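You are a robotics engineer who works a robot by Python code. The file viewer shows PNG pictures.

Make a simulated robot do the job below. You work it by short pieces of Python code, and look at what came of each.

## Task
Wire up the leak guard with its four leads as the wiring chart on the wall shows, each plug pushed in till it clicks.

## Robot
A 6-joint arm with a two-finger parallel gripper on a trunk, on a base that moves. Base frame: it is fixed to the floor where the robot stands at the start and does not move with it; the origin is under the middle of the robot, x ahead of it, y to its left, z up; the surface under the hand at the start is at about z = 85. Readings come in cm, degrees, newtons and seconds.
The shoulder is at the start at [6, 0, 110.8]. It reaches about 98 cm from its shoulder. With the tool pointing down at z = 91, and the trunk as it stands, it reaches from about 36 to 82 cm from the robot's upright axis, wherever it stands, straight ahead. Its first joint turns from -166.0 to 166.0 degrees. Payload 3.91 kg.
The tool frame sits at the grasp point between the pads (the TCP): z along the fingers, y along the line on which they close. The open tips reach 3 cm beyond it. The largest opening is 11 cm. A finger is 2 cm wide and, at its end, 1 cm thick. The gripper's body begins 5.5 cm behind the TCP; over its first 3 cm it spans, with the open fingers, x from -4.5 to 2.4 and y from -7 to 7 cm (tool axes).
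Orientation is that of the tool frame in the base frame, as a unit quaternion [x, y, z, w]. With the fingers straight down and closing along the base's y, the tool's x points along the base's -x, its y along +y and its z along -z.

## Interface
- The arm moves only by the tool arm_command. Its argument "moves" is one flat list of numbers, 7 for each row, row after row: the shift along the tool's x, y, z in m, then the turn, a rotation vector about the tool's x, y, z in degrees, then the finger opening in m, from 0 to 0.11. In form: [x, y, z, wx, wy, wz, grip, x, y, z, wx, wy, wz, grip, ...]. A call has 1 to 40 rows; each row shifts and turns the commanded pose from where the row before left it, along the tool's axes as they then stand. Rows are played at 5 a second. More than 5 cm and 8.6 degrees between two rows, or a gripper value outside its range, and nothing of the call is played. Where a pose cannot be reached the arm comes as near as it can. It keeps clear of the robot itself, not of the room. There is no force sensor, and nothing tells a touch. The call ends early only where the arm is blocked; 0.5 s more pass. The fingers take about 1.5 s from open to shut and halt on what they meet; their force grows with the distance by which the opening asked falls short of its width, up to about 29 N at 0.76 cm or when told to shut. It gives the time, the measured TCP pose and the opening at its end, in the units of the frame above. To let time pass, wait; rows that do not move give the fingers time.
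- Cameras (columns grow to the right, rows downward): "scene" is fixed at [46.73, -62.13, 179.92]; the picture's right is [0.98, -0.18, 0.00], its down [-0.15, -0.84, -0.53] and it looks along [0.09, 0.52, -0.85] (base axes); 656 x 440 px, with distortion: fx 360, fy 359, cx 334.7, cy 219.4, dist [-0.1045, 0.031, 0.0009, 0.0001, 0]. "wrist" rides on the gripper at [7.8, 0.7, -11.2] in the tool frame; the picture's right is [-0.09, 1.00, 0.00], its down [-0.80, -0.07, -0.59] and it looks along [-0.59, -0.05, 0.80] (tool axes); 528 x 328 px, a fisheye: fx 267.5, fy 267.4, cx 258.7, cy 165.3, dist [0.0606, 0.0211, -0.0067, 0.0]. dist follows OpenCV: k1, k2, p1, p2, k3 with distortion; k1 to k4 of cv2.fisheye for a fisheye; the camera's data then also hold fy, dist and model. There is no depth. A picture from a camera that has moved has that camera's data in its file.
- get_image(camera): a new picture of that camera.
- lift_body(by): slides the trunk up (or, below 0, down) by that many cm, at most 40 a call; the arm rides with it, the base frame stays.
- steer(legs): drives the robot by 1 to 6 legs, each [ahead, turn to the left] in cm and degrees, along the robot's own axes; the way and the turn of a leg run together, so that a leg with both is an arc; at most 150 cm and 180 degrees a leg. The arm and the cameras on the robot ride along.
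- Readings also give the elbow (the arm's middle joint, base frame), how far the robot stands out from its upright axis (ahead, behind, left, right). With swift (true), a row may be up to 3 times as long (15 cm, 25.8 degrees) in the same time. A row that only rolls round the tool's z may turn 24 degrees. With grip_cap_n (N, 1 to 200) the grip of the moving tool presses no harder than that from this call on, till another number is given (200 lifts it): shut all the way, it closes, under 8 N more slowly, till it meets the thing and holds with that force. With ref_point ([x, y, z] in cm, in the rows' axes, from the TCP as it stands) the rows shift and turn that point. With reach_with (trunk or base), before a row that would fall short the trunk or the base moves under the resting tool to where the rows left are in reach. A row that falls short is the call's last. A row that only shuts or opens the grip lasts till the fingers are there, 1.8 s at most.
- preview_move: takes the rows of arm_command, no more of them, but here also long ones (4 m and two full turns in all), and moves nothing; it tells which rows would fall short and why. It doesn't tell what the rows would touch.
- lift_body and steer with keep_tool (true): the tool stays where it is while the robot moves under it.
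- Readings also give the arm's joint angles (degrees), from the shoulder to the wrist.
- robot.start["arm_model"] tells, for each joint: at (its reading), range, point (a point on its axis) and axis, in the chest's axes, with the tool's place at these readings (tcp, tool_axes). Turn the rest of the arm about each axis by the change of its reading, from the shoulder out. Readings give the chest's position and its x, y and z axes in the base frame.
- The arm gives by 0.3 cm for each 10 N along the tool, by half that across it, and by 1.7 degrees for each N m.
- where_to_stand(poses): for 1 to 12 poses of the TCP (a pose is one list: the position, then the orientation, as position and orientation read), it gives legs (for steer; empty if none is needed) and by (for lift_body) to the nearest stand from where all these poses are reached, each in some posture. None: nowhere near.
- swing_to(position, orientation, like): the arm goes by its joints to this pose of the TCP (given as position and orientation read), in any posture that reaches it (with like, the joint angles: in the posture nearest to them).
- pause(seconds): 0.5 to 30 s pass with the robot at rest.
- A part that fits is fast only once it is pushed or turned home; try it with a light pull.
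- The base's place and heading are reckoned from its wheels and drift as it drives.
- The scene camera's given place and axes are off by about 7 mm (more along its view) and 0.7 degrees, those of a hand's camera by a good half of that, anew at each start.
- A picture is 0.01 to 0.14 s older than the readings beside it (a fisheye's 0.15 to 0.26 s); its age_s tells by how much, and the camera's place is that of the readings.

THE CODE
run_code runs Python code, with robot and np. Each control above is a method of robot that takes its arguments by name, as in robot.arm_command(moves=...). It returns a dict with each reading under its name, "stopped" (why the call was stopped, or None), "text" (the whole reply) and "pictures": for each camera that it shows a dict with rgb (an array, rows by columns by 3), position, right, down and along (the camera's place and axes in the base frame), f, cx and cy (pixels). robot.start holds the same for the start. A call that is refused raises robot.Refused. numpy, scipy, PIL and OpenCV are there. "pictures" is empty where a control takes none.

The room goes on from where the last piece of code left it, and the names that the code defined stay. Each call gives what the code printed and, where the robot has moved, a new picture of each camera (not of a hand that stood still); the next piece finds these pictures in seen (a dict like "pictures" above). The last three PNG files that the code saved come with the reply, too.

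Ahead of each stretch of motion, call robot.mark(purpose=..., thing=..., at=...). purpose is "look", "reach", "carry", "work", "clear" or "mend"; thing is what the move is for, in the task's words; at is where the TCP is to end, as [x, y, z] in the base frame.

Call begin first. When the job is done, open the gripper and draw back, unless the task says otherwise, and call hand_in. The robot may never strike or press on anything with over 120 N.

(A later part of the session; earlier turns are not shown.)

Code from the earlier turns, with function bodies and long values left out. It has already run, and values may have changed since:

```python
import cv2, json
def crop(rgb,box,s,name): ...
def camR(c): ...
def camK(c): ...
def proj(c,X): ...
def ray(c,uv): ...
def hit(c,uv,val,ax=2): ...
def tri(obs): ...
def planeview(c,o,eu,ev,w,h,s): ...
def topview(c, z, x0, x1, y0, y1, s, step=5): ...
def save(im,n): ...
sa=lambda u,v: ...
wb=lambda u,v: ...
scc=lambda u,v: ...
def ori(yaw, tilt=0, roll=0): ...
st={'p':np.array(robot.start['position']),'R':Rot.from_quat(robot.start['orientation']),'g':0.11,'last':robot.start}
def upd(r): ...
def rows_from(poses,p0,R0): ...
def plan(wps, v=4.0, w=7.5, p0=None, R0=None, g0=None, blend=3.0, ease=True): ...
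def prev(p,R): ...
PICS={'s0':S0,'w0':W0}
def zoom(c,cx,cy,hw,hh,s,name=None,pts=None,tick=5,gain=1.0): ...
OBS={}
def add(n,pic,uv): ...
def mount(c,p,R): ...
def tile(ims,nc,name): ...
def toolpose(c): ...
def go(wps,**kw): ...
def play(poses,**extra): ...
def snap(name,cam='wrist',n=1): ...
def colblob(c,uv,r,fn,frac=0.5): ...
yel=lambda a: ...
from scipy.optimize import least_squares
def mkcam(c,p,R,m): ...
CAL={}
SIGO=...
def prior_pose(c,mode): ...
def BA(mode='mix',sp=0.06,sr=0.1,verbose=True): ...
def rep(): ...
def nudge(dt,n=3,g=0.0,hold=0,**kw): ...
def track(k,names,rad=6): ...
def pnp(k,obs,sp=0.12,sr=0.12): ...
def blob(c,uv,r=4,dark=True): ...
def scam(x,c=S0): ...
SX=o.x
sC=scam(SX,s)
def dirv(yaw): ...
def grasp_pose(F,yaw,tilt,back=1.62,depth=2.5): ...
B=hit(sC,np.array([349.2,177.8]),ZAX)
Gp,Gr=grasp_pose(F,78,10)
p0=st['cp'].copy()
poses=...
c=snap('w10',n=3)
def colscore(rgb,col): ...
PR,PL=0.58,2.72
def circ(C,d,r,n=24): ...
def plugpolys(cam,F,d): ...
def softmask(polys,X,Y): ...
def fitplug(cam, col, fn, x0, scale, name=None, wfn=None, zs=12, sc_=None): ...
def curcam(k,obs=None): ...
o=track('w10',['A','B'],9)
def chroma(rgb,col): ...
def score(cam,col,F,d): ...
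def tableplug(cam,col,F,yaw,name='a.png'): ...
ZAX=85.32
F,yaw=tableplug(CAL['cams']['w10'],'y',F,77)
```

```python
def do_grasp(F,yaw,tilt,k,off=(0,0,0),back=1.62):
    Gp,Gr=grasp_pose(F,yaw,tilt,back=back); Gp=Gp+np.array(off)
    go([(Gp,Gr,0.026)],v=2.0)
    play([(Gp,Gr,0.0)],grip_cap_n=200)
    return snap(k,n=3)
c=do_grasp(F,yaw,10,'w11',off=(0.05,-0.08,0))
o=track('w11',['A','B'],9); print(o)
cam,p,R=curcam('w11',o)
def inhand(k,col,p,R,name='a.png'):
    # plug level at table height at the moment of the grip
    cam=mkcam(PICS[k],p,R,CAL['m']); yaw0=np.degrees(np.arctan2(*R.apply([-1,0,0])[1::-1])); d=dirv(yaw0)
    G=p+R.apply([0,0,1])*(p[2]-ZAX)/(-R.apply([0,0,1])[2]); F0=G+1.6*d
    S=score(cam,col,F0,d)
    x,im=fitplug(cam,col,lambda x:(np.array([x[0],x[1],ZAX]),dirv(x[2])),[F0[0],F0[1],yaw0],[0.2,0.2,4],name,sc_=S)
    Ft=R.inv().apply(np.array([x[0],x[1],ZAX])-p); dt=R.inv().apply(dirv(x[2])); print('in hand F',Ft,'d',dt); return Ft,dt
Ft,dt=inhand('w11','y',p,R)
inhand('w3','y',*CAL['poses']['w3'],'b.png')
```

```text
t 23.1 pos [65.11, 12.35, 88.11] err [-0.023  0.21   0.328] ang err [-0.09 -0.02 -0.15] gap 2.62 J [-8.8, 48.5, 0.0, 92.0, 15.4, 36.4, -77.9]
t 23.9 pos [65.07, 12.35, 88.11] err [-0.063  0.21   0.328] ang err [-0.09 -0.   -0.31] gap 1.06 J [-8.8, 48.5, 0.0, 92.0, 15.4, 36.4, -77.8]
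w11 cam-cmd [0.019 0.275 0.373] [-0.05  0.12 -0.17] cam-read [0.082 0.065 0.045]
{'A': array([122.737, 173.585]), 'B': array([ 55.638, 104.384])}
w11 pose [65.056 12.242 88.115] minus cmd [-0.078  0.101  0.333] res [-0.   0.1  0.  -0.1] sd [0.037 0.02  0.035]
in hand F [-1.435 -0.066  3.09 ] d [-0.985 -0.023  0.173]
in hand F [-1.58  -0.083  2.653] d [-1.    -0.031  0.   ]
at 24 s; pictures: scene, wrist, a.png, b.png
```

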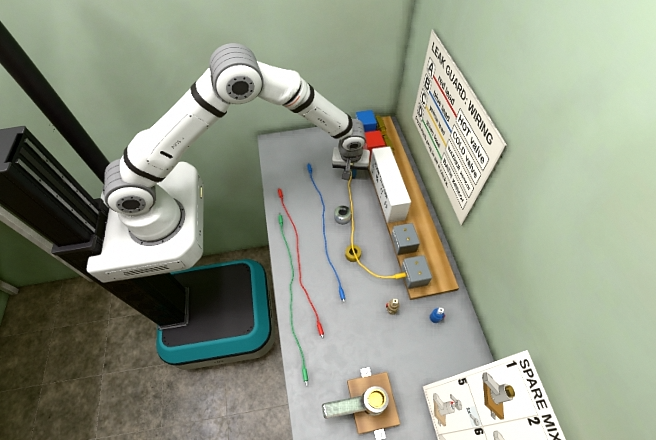

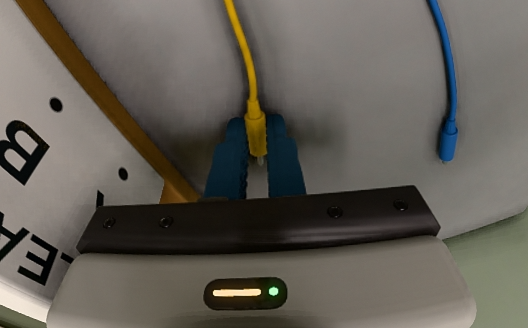

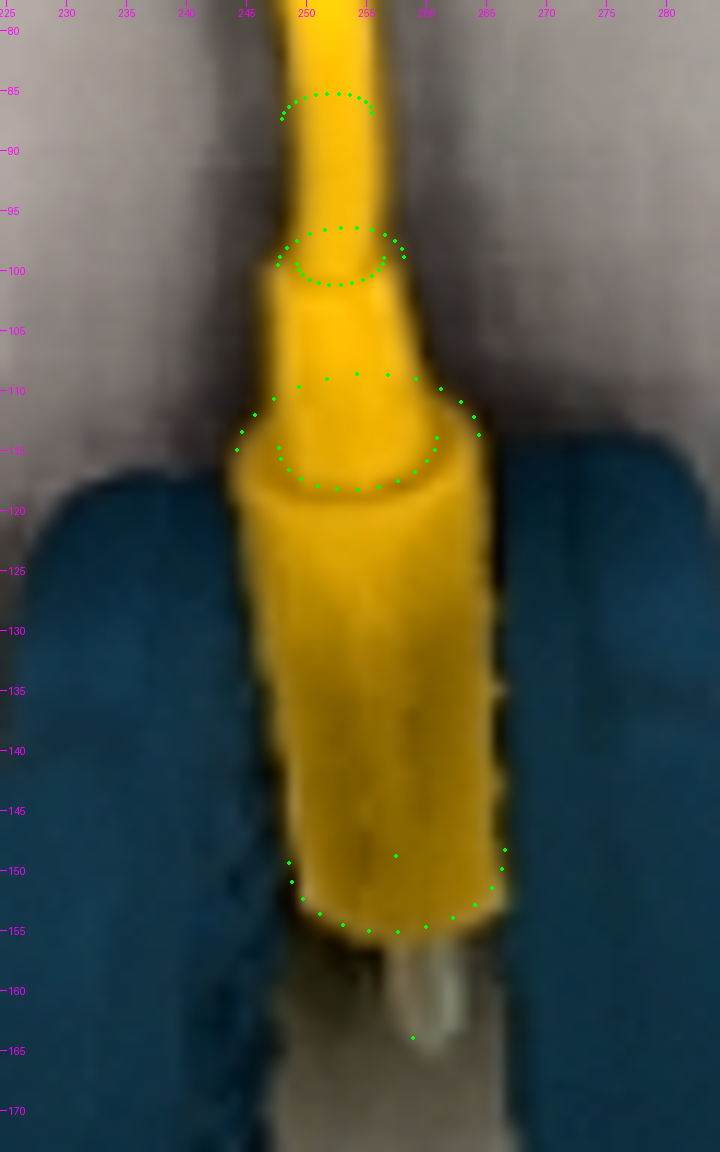

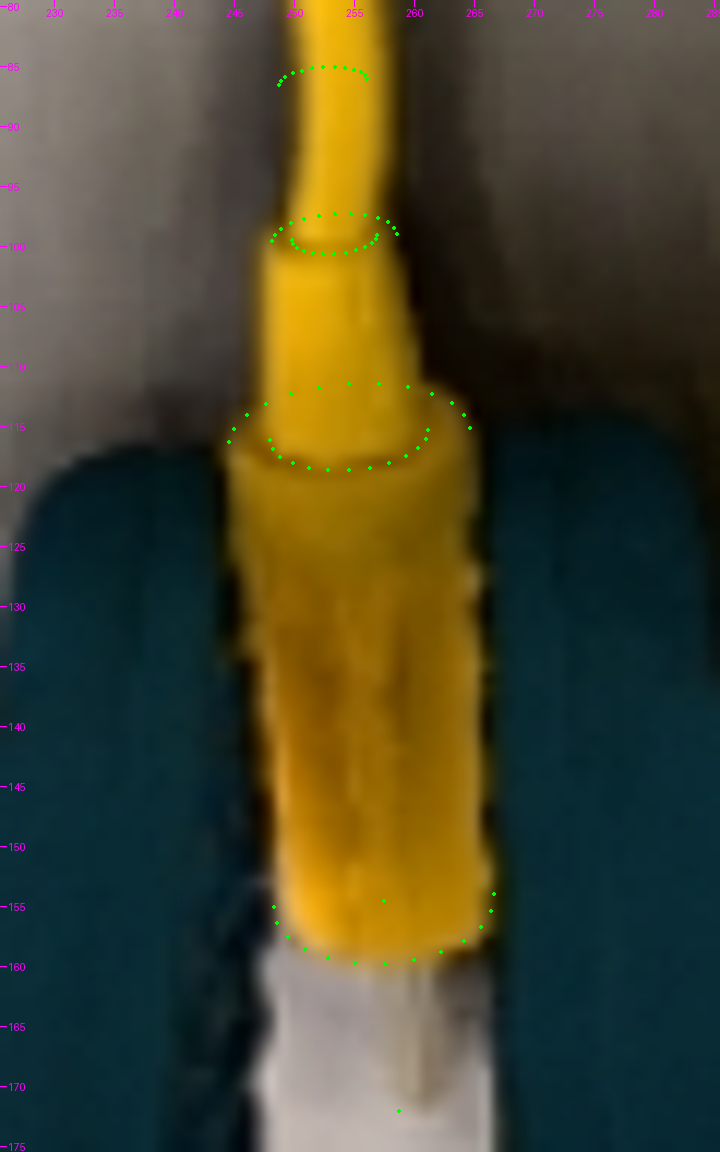

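```python
Ft=np.array([-1.50,-0.04,3.10]); TILT=10
def pre_pose(sock,Ft,tilt,gap,roll=0):
    R=ori(0.6,tilt,roll); d=dirv(0.6)
    return CAL['pts'][sock]-(1.41+gap)*d-R.apply(Ft),R
Pp,Pr=pre_pose('C',Ft,10,0.7); print(Pp)
robot.mark(purpose='carry',thing='yellow lead plug to socket C',at=list(map(float,Pp)))
p0=st['cp'].copy()
r=go([(p0+[-0.5,-0.8,7],ori(70,10),0),((62.5,3,98),ori(18,10),0),(Pp+[-2.0,0,0.8],Pr,0),(Pp,Pr,0)],v=3,blend=1.8)
c=snap('w12',n=3)
o=track('w12',['A','B','D','BATH'],7); o['C']=track('w12',['C'],5)['C']; print(o)
cam,p,R=curcam('w12',o)
zoom(c,257,140,25,50,12,'a.png',gain=1.6,pts=np.r_[np.concatenate(plugpolys(CAL['ct'],Ft,Pr.inv().apply(dirv(.6)))),[o['C']]])
print('tip',p+R.apply(Ft)+1.41*dirv(.6),'hole',CAL['pts']['C'])
```

```text
[67.936 -0.102 91.614]
t 27.1 pos [67.96, 0.12, 91.62] err [0.024 0.222 0.006] ang err [-0.38  0.01 -0.17] gap 1.06 J [-0.2, 44.4, 0.0, 93.4, -0.5, 32.3, 0.1]
w12 cam-cmd [-0.123  0.302  0.03 ] [-0.4  -0.05 -0.19] cam-read [-0.146  0.08   0.024]
{'A': array([392.401, 164.658]), 'B': array([328.67 , 169.787]), 'D': array([192.595, 179.791]), 'BATH': array([ 74.298, 187.317]), 'C': array([259.914, 175.045])}
w12 pose [67.348  0.032 91.806] minus cmd [-0.588  0.134  0.192] res [ 0.4  0.1  0.1  0.  -0.2 -0.1  0.2 -0.1 -0.3 -0. ] sd [0.02  0.016 0.02 ]
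tip [70.774  0.021 89.013] hole [72.062 -0.099 88.822]
at 27 s; pictures: scene, wrist, a.png
```

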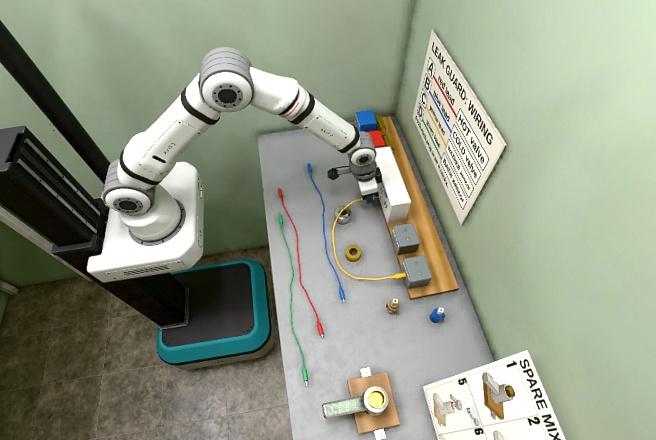

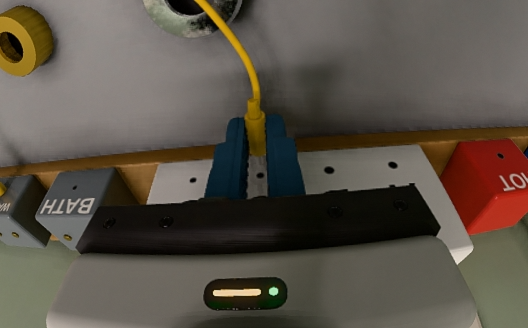

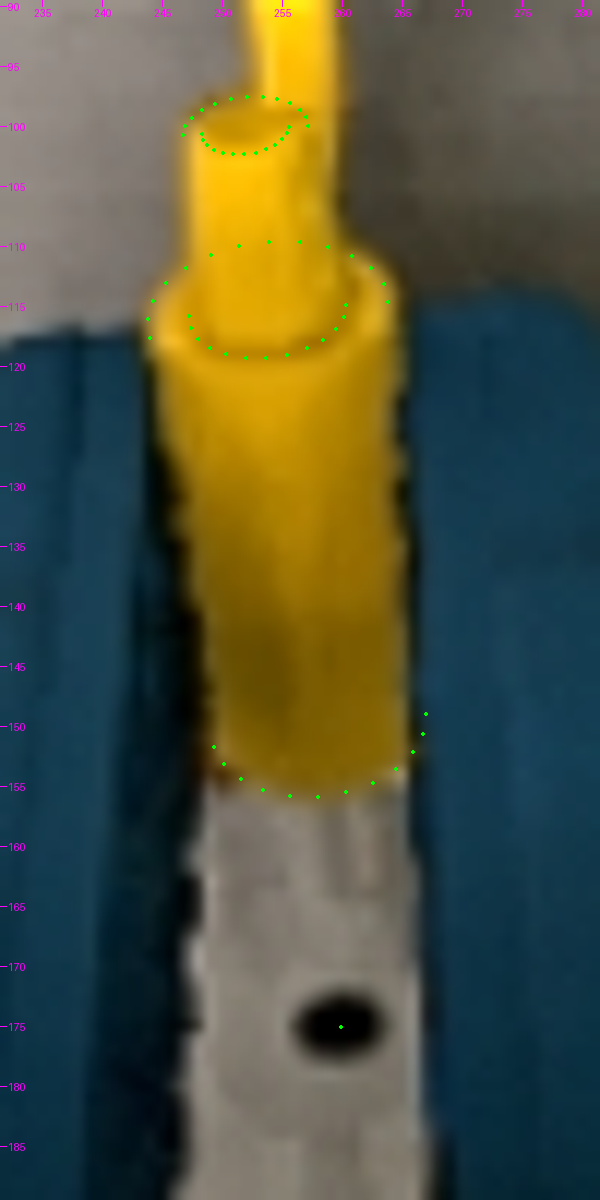

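```python
for n in o: add(n,'w12',o[n])
add('HOT','w12',blob(PICS['w12'],(500,156),6)); print(OBS['HOT'])
add('A','w11',(122.74,173.59));add('B','w11',(55.64,104.38))
c=PICS['w12']
add('scr1','w12',colblob(c,(67,237),6,yel)); SIGO[('scr1','w12')]=(1,1)
for sp in (0.09,0.2):
    BA('mix',sp=sp,sr=0.1)
    p,R=CAL['poses']['w12']; print('hole in tool',R.inv().apply(CAL['pts']['C']-p))
    p,R=CAL['poses']['w11']; print('w11',p)
    p,R=CAL['poses']['w3']; print('w3',p)
    p,R=CAL['poses']['w5']; print('w5',p,'hole',R.inv().apply(CAL['pts']['WASHER']-p))
print(st['last']['text'])
```

```text
{'w0': array([461.11 , 172.415]), 'w12': array([500.1  , 155.377])}
mix cost 65.6 mount [ 0.1    0.069 -0.184  0.003 -0.08  -0.284] sd [0.049 0.034 0.067 0.136 0.104 0.116]
 sock line [72.207 -0.009 88.695] sd [0.073 0.003 0.096]
w0 nut(0.1,0.2) yF(0.5,0.2) yB(0.2,-0.2) washBLF(-0.0,0.1) washBRF(-0.0,0.1) cart(-0.1,0.4) COLD(0.0,0.1) HOT(-0.2,-0.2) A(0.2,-0.0) BATH(-0.1,0.0) WASHER(-0.2,-0.2)
w1 scr1(-0.4,-0.6) scr2(0.0,-0.6) nut(-0.2,0.0) yF(-0.4,-0.2) yB(0.0,0.0) yS(0.1,-0.2) washBLF(0.0,-0.1) washBRF(0.0,-0.1) A(-0.2,0.0) B(-0.2,0.0) C(0.2,-0.0) D(0.2,0.1) BATH(0.2,0.1) WASHER(0.2,0.2)
w10 A(-0.1,-0.2) B(0.0,0.2)
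w11 A(-0.1,0.0) B(0.0,-0.0)
w12 scr1(21.6,1.5) HOT(0.1,0.1) A(0.4,0.0) B(-0.1,0.0) C(-0.1,-0.0) D(-0.1,-0.1) BATH(-0.1,-0.2)
w2 scr1(-0.1,0.1) scr2(0.2,0.2) nut(-0.0,-0.3) yF(0.0,-0.3) yB(-0.1,0.3) yS(0.1,0.1)
w3 scr1(-0.1,0.3) nut(-0.1,-0.0) yF(4.2,0.2) yB(3.9,-0.2)
w4 cart(0.0,0.0) D(-0.0,0.0) BATH(-0.1,-0.0) WASHER(0.1,0.0)
w5 cart(0.0,-0.0) D(-0.0,-0.0) BATH(0.1,0.1) WASHER(-0.1,-0.1)
fing [[-0.5, -0.3], [0.0, 0.4], [0.2, 0.3], [-0.4, -0.6], [0.8, 0.0], [-0.6, 0.1], [1.0, -0.1], [-0.4, 0.3]]
  scr1 [ 74.994 -14.696  92.278];  scr2 [ 75.017 -17.621  92.308];  nut [ 60.153 -16.13   86.787];  yF [ 68.448 -17.592  85.511];  yB [ 68.456 -14.894  85.461];  yS [ 68.395 -13.857  85.624];  washBLF [ 72.576 -23.334  86.589];  washBRF [ 72.267 -29.906  86.844];  cart [ 67.178 -34.219  91.134];  COLD [71.918 31.692 88.694];  HOT [72.016 21.065 88.694];  A [72.115 10.08  88.694];  B [72.157  5.022 88.697];  C [72.211  0.007 88.694];  D [72.256 -5.037 88.695];  BATH [ 72.356 -16.157  88.696];  WASHER [ 72.446 -26.757  88.695];
{'w0': [0.02, -0.02, 0.01, -0.03, -0.01, -0.02], 'w1': [0.09, 0.06, -0.05, -0.05, -0.01, 0.06], 'w10': [0.07, 0.02, -0.04, -0.01, 0.0, 0.01], 'w11': [0.04, -0.02, 0.01, 0.0, -0.0, -0.01], 'w12': [-0.46, 0.05, 0.09, 0.11, 0.01, 0.0], 'w2': [0.02, 0.02, 0.01, 0.01, -0.02, -0.03], 'w3': [0.01, -0.08, 0.08, 0.01, -0.01, -0.01], 'w4': [0.06, 0.01, -0.06, -0.03, 0.0, 0.0], 'w5': [-0.16, -0.03, -0.03, 0.01, 0.0, -0.01]}
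hole in tool [-4.149 -0.162  3.797]
w11 [65.137 12.299 88.06 ]
w3 [ 68.236 -16.105  87.98 ]
w5 [ 68.921 -26.712  91.428] hole [-3.528 -0.074  2.729]
mix cost 55.8 mount [ 0.066  0.047 -0.16  -0.067 -0.132 -0.34 ] sd [0.06  0.043 0.078 0.175 0.143 0.161]
 sock line [72.246 -0.008 88.656] sd [0.114 0.004 0.134]
w0 nut(0.1,0.2) yF(0.5,0.3) yB(0.2,-0.1) washBLF(-0.0,0.1) washBRF(-0.0,0.1) cart(-0.1,0.3) COLD(0.0,0.1) HOT(-0.1,-0.2) A(0.2,-0.0) BATH(-0.2,-0.0) WASHER(-0.2,-0.3)
w1 scr1(-0.4,-0.5) scr2(0.0,-0.5) nut(-0.2,0.0) yF(-0.4,-0.1) yB(-0.0,0.0) yS(0.1,-0.2) washBLF(0.0,-0.1) washBRF(0.0,-0.1) A(-0.2,0.0) B(-0.1,0.0) C(0.2,-0.0) D(0.2,0.1) BATH(0.1,0.1) WASHER(0.1,0.2)
w10 A(-0.0,-0.1) B(0.0,0.1)
w11 A(-0.1,0.0) B(0.1,-0.0)
w12 scr1(21.0,1.8) HOT(0.0,0.1) A(0.2,0.0) B(-0.1,0.0) C(-0.1,-0.0) D(-0.1,-0.1) BATH(-0.0,-0.2)
w2 scr1(-0.1,0.1) scr2(0.2,0.1) nut(-0.0,-0.3) yF(-0.0,-0.3) yB(-0.1,0.3) yS(0.1,0.1)
w3 scr1(-0.1,0.2) nut(-0.1,-0.0) yF(4.2,0.2) yB(3.9,-0.2)
w4 cart(-0.0,-0.0) D(-0.0,-0.0) BATH(-0.1,-0.0) WASHER(0.1,0.0)
w5 cart(0.0,-0.0) D(-0.0,-0.0) BATH(0.1,0.1) WASHER(-0.1,-0.1)
fing [[-0.6, -0.3], [-0.1, 0.6], [0.3, 0.2], [-0.3, -0.6], [0.8, 0.0], [-0.5, 0.1], [1.0, -0.1], [-0.3, 0.2]]
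  scr1 [ 74.953 -14.711  92.312];  scr2 [ 74.972 -17.624  92.34 ];  nut [ 60.16  -16.127  86.82 ];  yF [ 68.429 -17.588  85.553];  yB [ 68.438 -14.897  85.505];  yS [ 68.378 -13.86   85.669];  washBLF [ 72.577 -23.323  86.558];  washBRF [ 72.275 -29.891  86.792];  cart [ 67.198 -34.198  91.069];  COLD [72.006 31.802 88.655];  HOT [72.087 21.172 88.655];  A [72.168 10.111 88.654];  B [72.207  5.053 88.658];  C [72.25   0.014 88.656];  D [72.287 -5.042 88.657];  BATH [ 72.369 -16.165  88.659];  WASHER [ 72.444 -26.746  88.656];
{'w0': [0.07, -0.07, 0.03, -0.02, 0.0, -0.0], 'w1': [0.11, 0.05, -0.07, -0.04, -0.0, 0.06], 'w10': [0.13, 0.04, -0.07, -0.0, 0.0, 0.01], 'w11': [0.08, -0.02, 0.0, 0.01, 0.0, -0.01], 'w12': [-0.49, 0.06, 0.13, 0.09, 0.01, -0.01], 'w2': [0.0, 0.02, 0.04, 0.01, -0.02, -0.03], 'w3': [-0.0, -0.08, 0.12, 0.01, -0.01, -0.01], 'w4': [0.08, 0.02, -0.11, -0.02, 0.0, 0.0], 'w5': [-0.15, -0.02, -0.07, 0.01, -0.0, -0.02]}
hole in tool [-4.204 -0.168  3.883]
w11 [65.176 12.306 88.056]
w3 [ 68.224 -16.109  88.023]
w5 [ 68.93  -26.699  91.389] hole [-3.517 -0.076  2.729]
time_s: 27.1
position: [67.96, 0.12, 91.62]
orientation: [-0.004, 0.996, -0.003, 0.087]
finger_gap: 1.06
joint angles: [-0.2, 44.4, 0.0, 93.4, -0.5, 32.3, 0.1]
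elbow: [36.62, 0.11, 137.04]
joints allow a turn about the tool's z of: [170.0, -170.0]
trunk travel left (down, up): [-53.3, 7.7]
robot x, y, heading: [-0.08, 0.24, -0.0]
stands out: [71.4, 26.0, 26.3, 26.3]
chest position: [0.06, 0.17, 110.65]
chest axes: [[1.0, 0.0, -0.0003], [0.0, 1.0, -0.0002], [0.0003, 0.0002, 1.0]]
at 27 s; pictures: none, as the robot has not moved
```

```python
del OBS['scr1']['w12']
BA('mix',sp=0.15,sr=0.1,verbose=False)
def relpin(p,R,sock,Ft,tilt):
    d=np.array([-np.cos(np.radians(tilt)),0,np.sin(np.radians(tilt))]); tip=p+R.apply(Ft+1.41*d); e=CAL['pts'][sock]-tip
    print('hole - pin tip (base)',e); return e
Ft=np.array([-1.53,-0.06,3.15])
relpin(*CAL['poses']['w12'],'C',Ft,10)
robot.mark(purpose='work',thing='yellow lead plug into socket C',at=[70.7,-0.1,91.45])
r=nudge([1.0,-0.13,-0.21],3)
c=snap('w13',n=3)
o=track('w13',['A','B','D','BATH','HOT'],7)
cam,p,R=curcam('w13',o); relpin(p,R,'C',Ft,10)
zoom(c,259,160,20,20,24,'a.png',gain=2,pts=[proj(cam,CAL['pts']['C']),proj(CAL['ct'],Ft+1.41*np.array([-.985,0,.174]))])
```

```text
mix cost 15.9 mount [ 0.116  0.069 -0.197  0.026 -0.082 -0.314] sd [0.056 0.039 0.074 0.16  0.125 0.144]
 sock line [72.151 -0.008 88.764] sd [0.096 0.003 0.118]
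hole - pin tip (base) [ 1.271 -0.092 -0.165]
t 28.1 pos [68.91, -0.15, 91.39] err [-0.026  0.082 -0.014] ang err [ 0.18  0.13 -0.01] gap 1.06 J [0.3, 45.6, 0.0, 91.2, 0.6, 33.4, -1.3]
w13 cam-cmd [-0.196  0.014 -0.082] [ 0.29  0.21 -0.1 ] cam-read [-0.17  -0.068 -0.068]
w13 pose [68.68   0.006 91.396] minus cmd [-0.256  0.238 -0.008] res [ 0.2 -0.   0.1  0.   0.  -0.  -0.2  0.  -0.3  0. ] sd [0.015 0.015 0.015]
hole - pin tip (base) [ 0.017 -0.013  0.21 ]
at 28 s; pictures: scene, wrist, a.png
```

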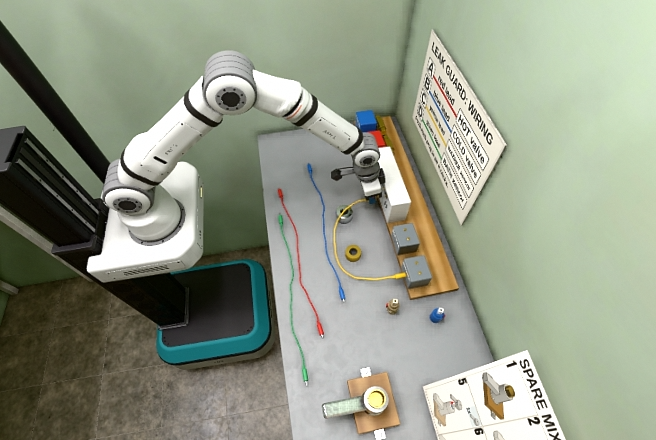

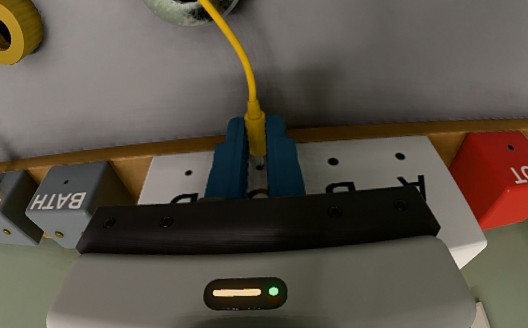

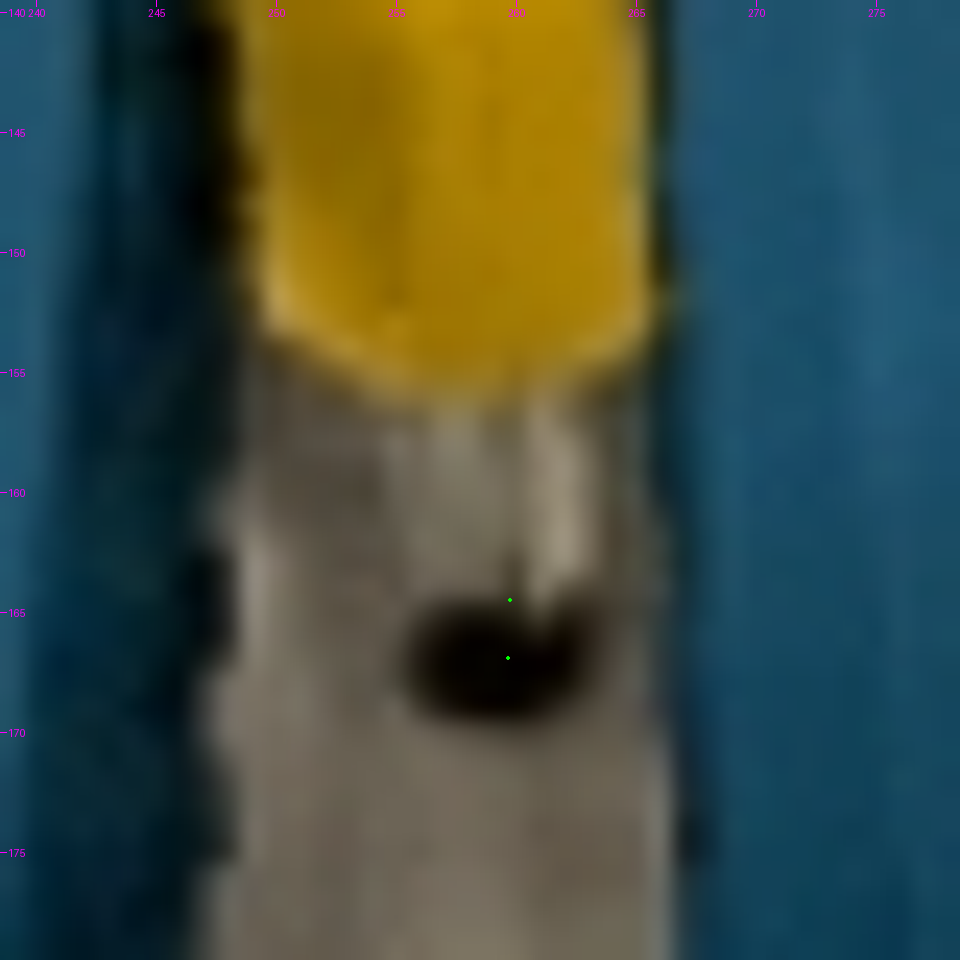

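```python
r=robot.get_image(camera='wrist'); print(r.get('time_s'),r['pictures']['wrist']['age_s'],blob(r['pictures']['wrist'],o['B'],7),o['B'],blob(seen['wrist'],o['B'],7))
r=robot.pause(seconds=0.5); upd(r); print(r['time_s'],r['position'],r['orientation'])
c=snap('w14',n=3)
o=track('w14',['A','B','D','BATH','HOT'],7); print(o['B'])
cam,p,R=curcam('w14',o); relpin(p,R,'C',Ft,10)
zoom(c,259,160,20,20,24,'a.png',gain=2,pts=[proj(cam,CAL['pts']['C']),proj(CAL['ct'],Ft+1.41*np.array([-.985,0,.174]))])
```

```text
None 0.259 [332.638 161.203] [332.637 161.2  ] [332.645 161.208]
28.6 [68.9, -0.14, 91.39] [-0.005, 0.996, 0.002, 0.086]
w14 cam-cmd [-0.202  0.015 -0.078] [ 0.26  0.19 -0.13] cam-read [-0.166 -0.077 -0.064]
[333.572 160.881]
w14 pose [68.704 -0.061 91.398] minus cmd [-0.232  0.171 -0.006] res [ 0.2 -0.   0.1 -0.  -0.  -0.  -0.2  0.  -0.3  0.1] sd [0.015 0.015 0.015]
hole - pin tip (base) [-0.008  0.051  0.208]
at 29 s; pictures: scene, wrist, a.png
```

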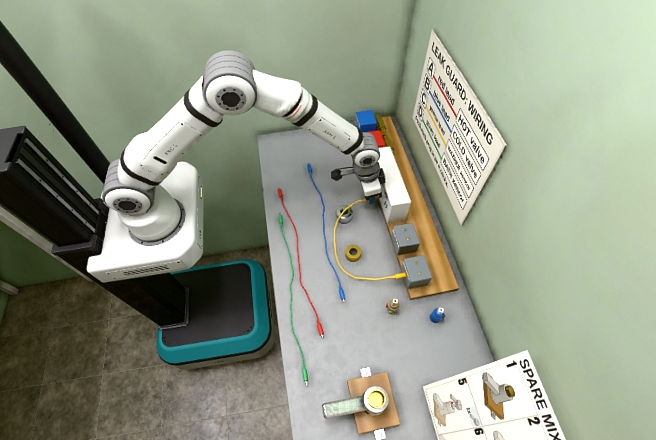

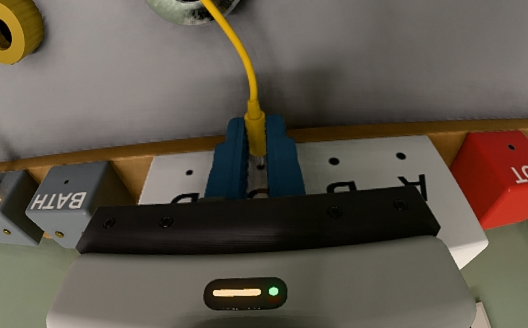

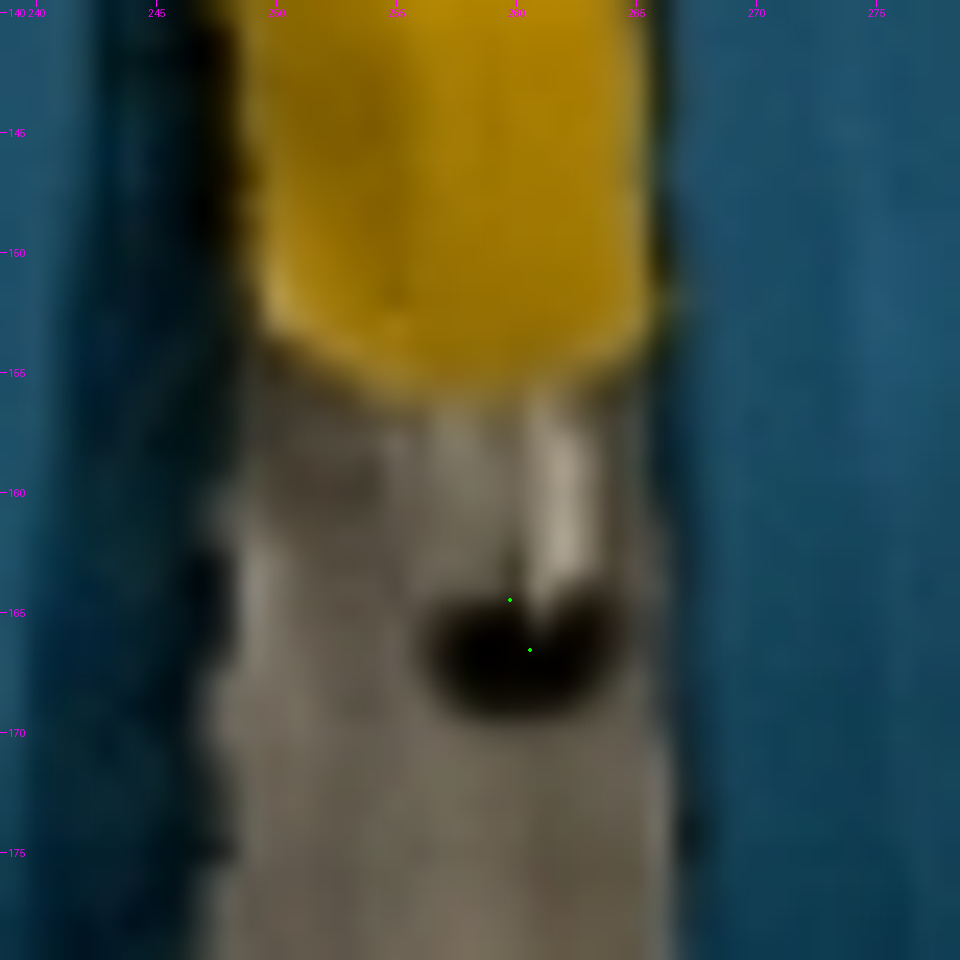

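```python
p0=st['cp'].copy();R_=st['cR']
r=play([(p0+np.array(d),R_,0) for d in [(-0.05,0.02,0.22),(0.2,0.03,0.22),(0.5,0.03,0.21),(0.8,0.03,0.2),(0.8,0.03,0.2),(0.8,0.03,0.2)]])
c=snap('w15',n=3)
o=track('w15',['A','B','D','BATH','HOT'],7)
cam,p,R=curcam('w15',o); relpin(p,R,'C',Ft,10)
tile([zoom(PICS['w14'],257,135,25,45,12,gain=2),zoom(c,257,135,25,45,12,gain=2)],2,'a.png')
```

```text
t 29.9 pos [69.47, -0.15, 91.75] err [-0.266  0.052  0.146] ang err [ 0.07  0.24 -0.13] gap 1.06 J [0.2, 46.3, 0.0, 89.3, 0.4, 34.7, -1.0]
w15 cam-cmd [-0.329  0.11   0.077] [ 0.06  0.29 -0.08] cam-read [-0.063  0.058 -0.068]
w15 pose [69.471 -0.054 91.659] minus cmd [-0.265  0.147  0.055] res [ 0.1 -0.   0.1 -0.   0.  -0.1 -0.1  0.  -0.2  0.1] sd [0.015 0.014 0.015]
hole - pin tip (base) [-0.771  0.05  -0.049]
at 30 s; pictures: scene, wrist, a.png
```

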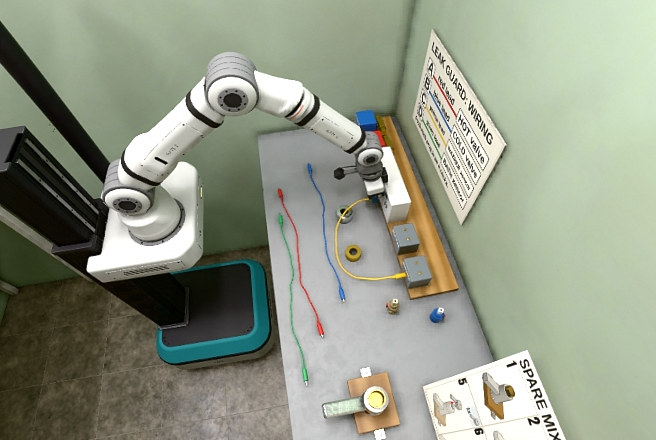

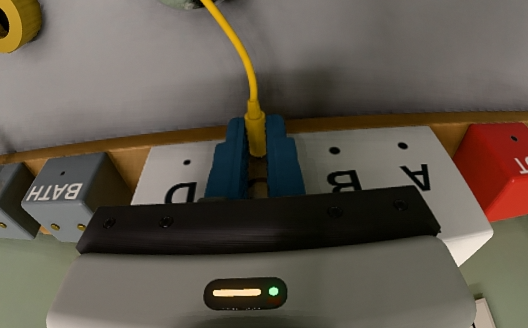

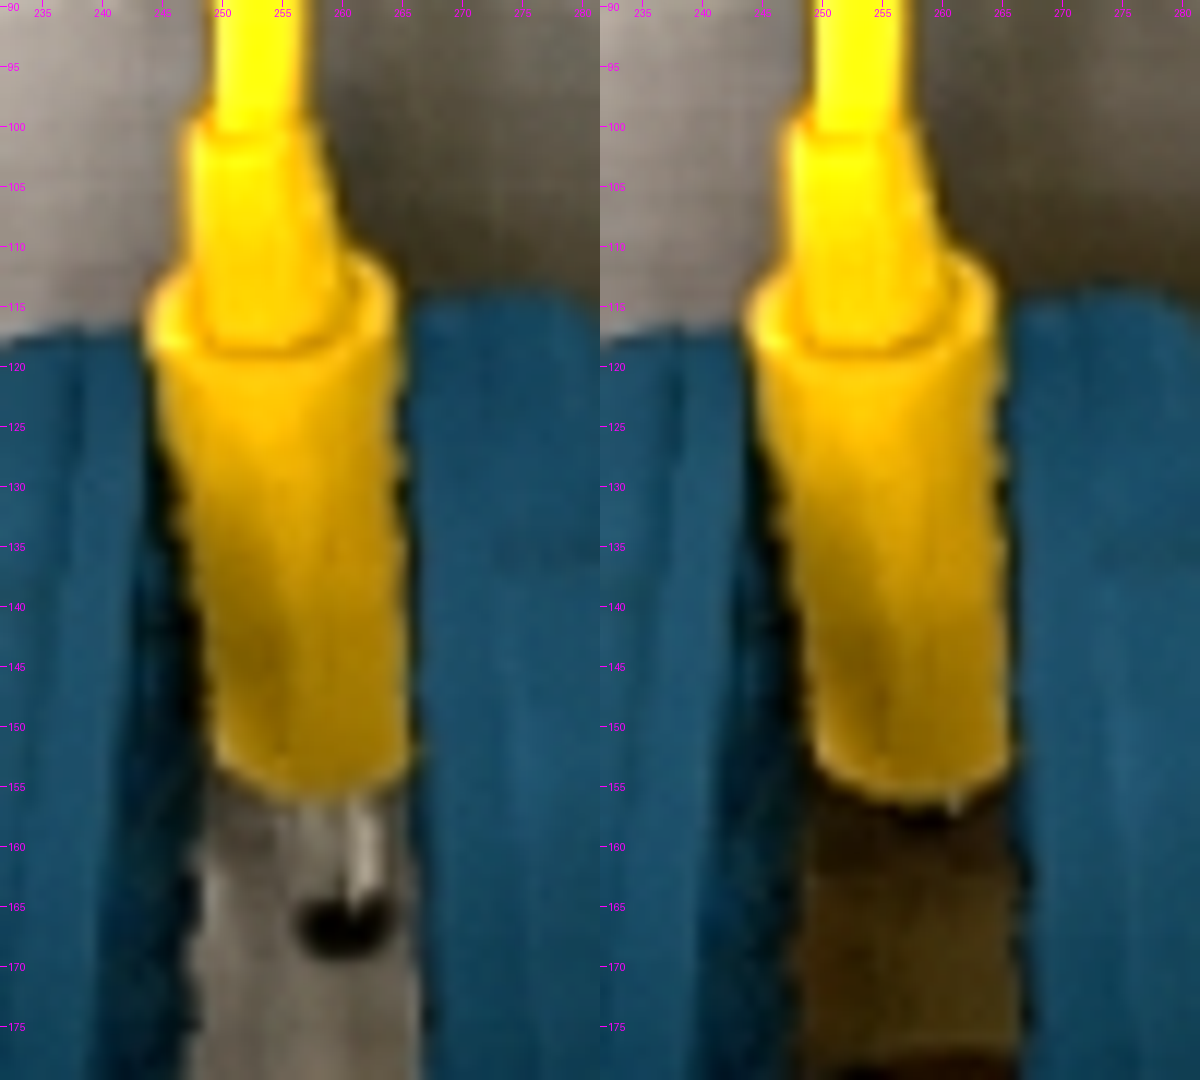

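```python
r=nudge([1.25,0.03,-0.03],4,hold=2)
c=snap('w16',n=3)
o=track('w16',['A','B','D','BATH','HOT'],7)
cam,p,R=curcam('w16',o); relpin(p,R,'C',Ft,10)
tile([zoom(PICS['w15'],257,135,25,45,12,gain=2),zoom(c,257,135,25,45,12,gain=2)],2,'a.png')
```

```text
t 31.2 pos [70.14, -0.13, 91.79] err [-0.846  0.042  0.216] ang err [ 0.17  1.05 -0.01] gap 1.06 J [0.2, 47.5, 0.0, 86.8, 0.3, 36.8, -0.9]
w16 cam-cmd [-1.003  0.125  0.197] [ 0.07  1.02 -0.11] cam-read [-0.157  0.083 -0.019]
w16 pose [70.101 -0.043 91.682] minus cmd [-0.885  0.129  0.108] res [ 0.2 -0.   0.1 -0.   0.  -0.1 -0.2  0.  -0.3  0.1] sd [0.014 0.014 0.014]
hole - pin tip (base) [-1.375  0.04  -0.041]
at 31 s; pictures: scene, wrist, a.png
```

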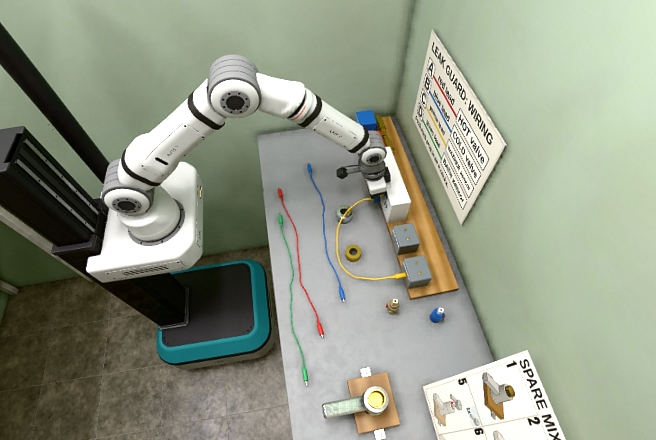

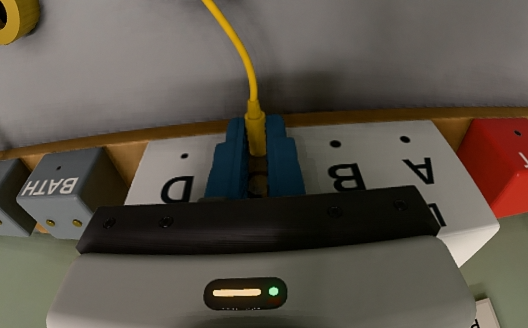

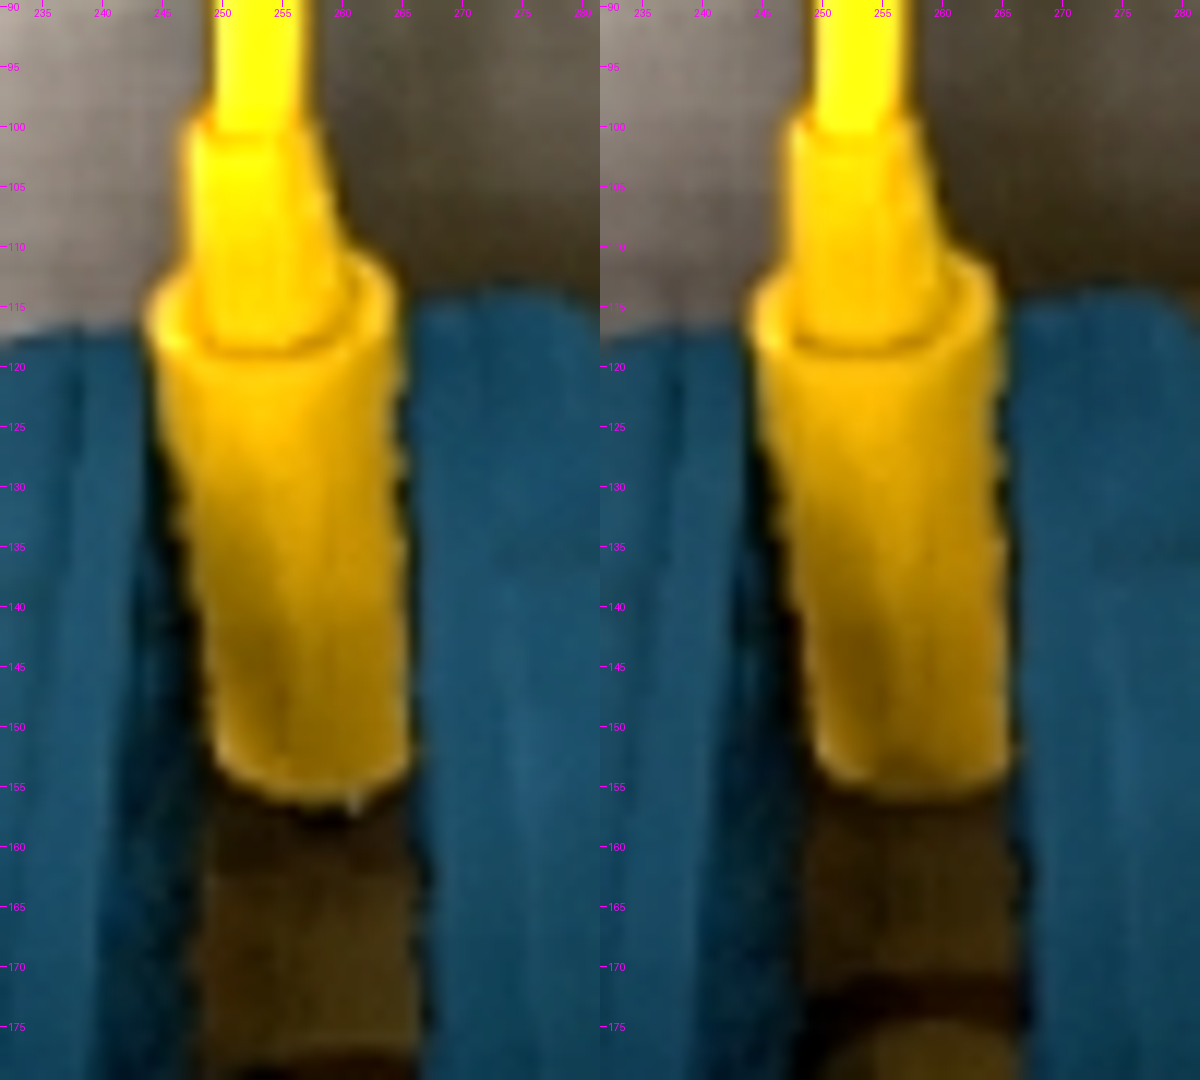

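```python
def pulltest(k,sock,col,names,tilt,prevk,dz=0.08):
    nudge([-0.8,0,dz],2)
    nudge([-0.75,0,0],3,hold=2,grip_cap_n=3)
    c=snap(k,n=3); o=track(k,names,7); cam,p,R=curcam(k,o)
    H=CAL['pts'][sock]; d=dirv(0.6)
    tile([zoom(PICS[prevk],257,135,25,45,12,gain=2),zoom(c,257,135,25,45,12,gain=2,pts=np.concatenate(plugpolys(cam,H-0.03*d,d)[:2]))],2,'a.png')
    print('hole in tool',R.inv().apply(H-p))
robot.mark(purpose='work',thing='light pull on the yellow plug in socket C',at=[69.45,-0.1,91.65])
pulltest('w17','C','y',['A','B','D','BATH','HOT'],10,'w16')
s=snap('s3','scene',n=3); sC=scam(SX,s)
save(topview(sC,85.35,35,85,-55,40,14),'b.png')
```

```text
t 31.9 pos [70.11, -0.13, 91.76] err [-0.076  0.042  0.106] ang err [ 0.07  0.36 -0.13] gap 1.06 J [0.2, 46.9, 0.0, 88.0, 0.3, 35.4, -0.9]
t 32.9 pos [69.57, -0.15, 91.65] err [ 0.134  0.022 -0.004] ang err [ 0.07 -0.44 -0.02] gap 1.18 J [0.2, 46.0, 0.0, 89.8, 0.3, 33.8, -1.0]
w17 cam-cmd [ 0.069  0.144 -0.064] [ 0.02 -0.41 -0.07] cam-read [-0.065  0.122 -0.06 ]
w17 pose [69.687 -0.044 91.646] minus cmd [ 0.251  0.128 -0.008] res [ 0.2 -0.   0.1 -0.   0.   0.  -0.2  0.  -0.4  0. ] sd [0.014 0.014 0.014]
hole in tool [-1.913 -0.01   3.278]
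at 33 s; pictures: scene, wrist, a.png, b.png
```

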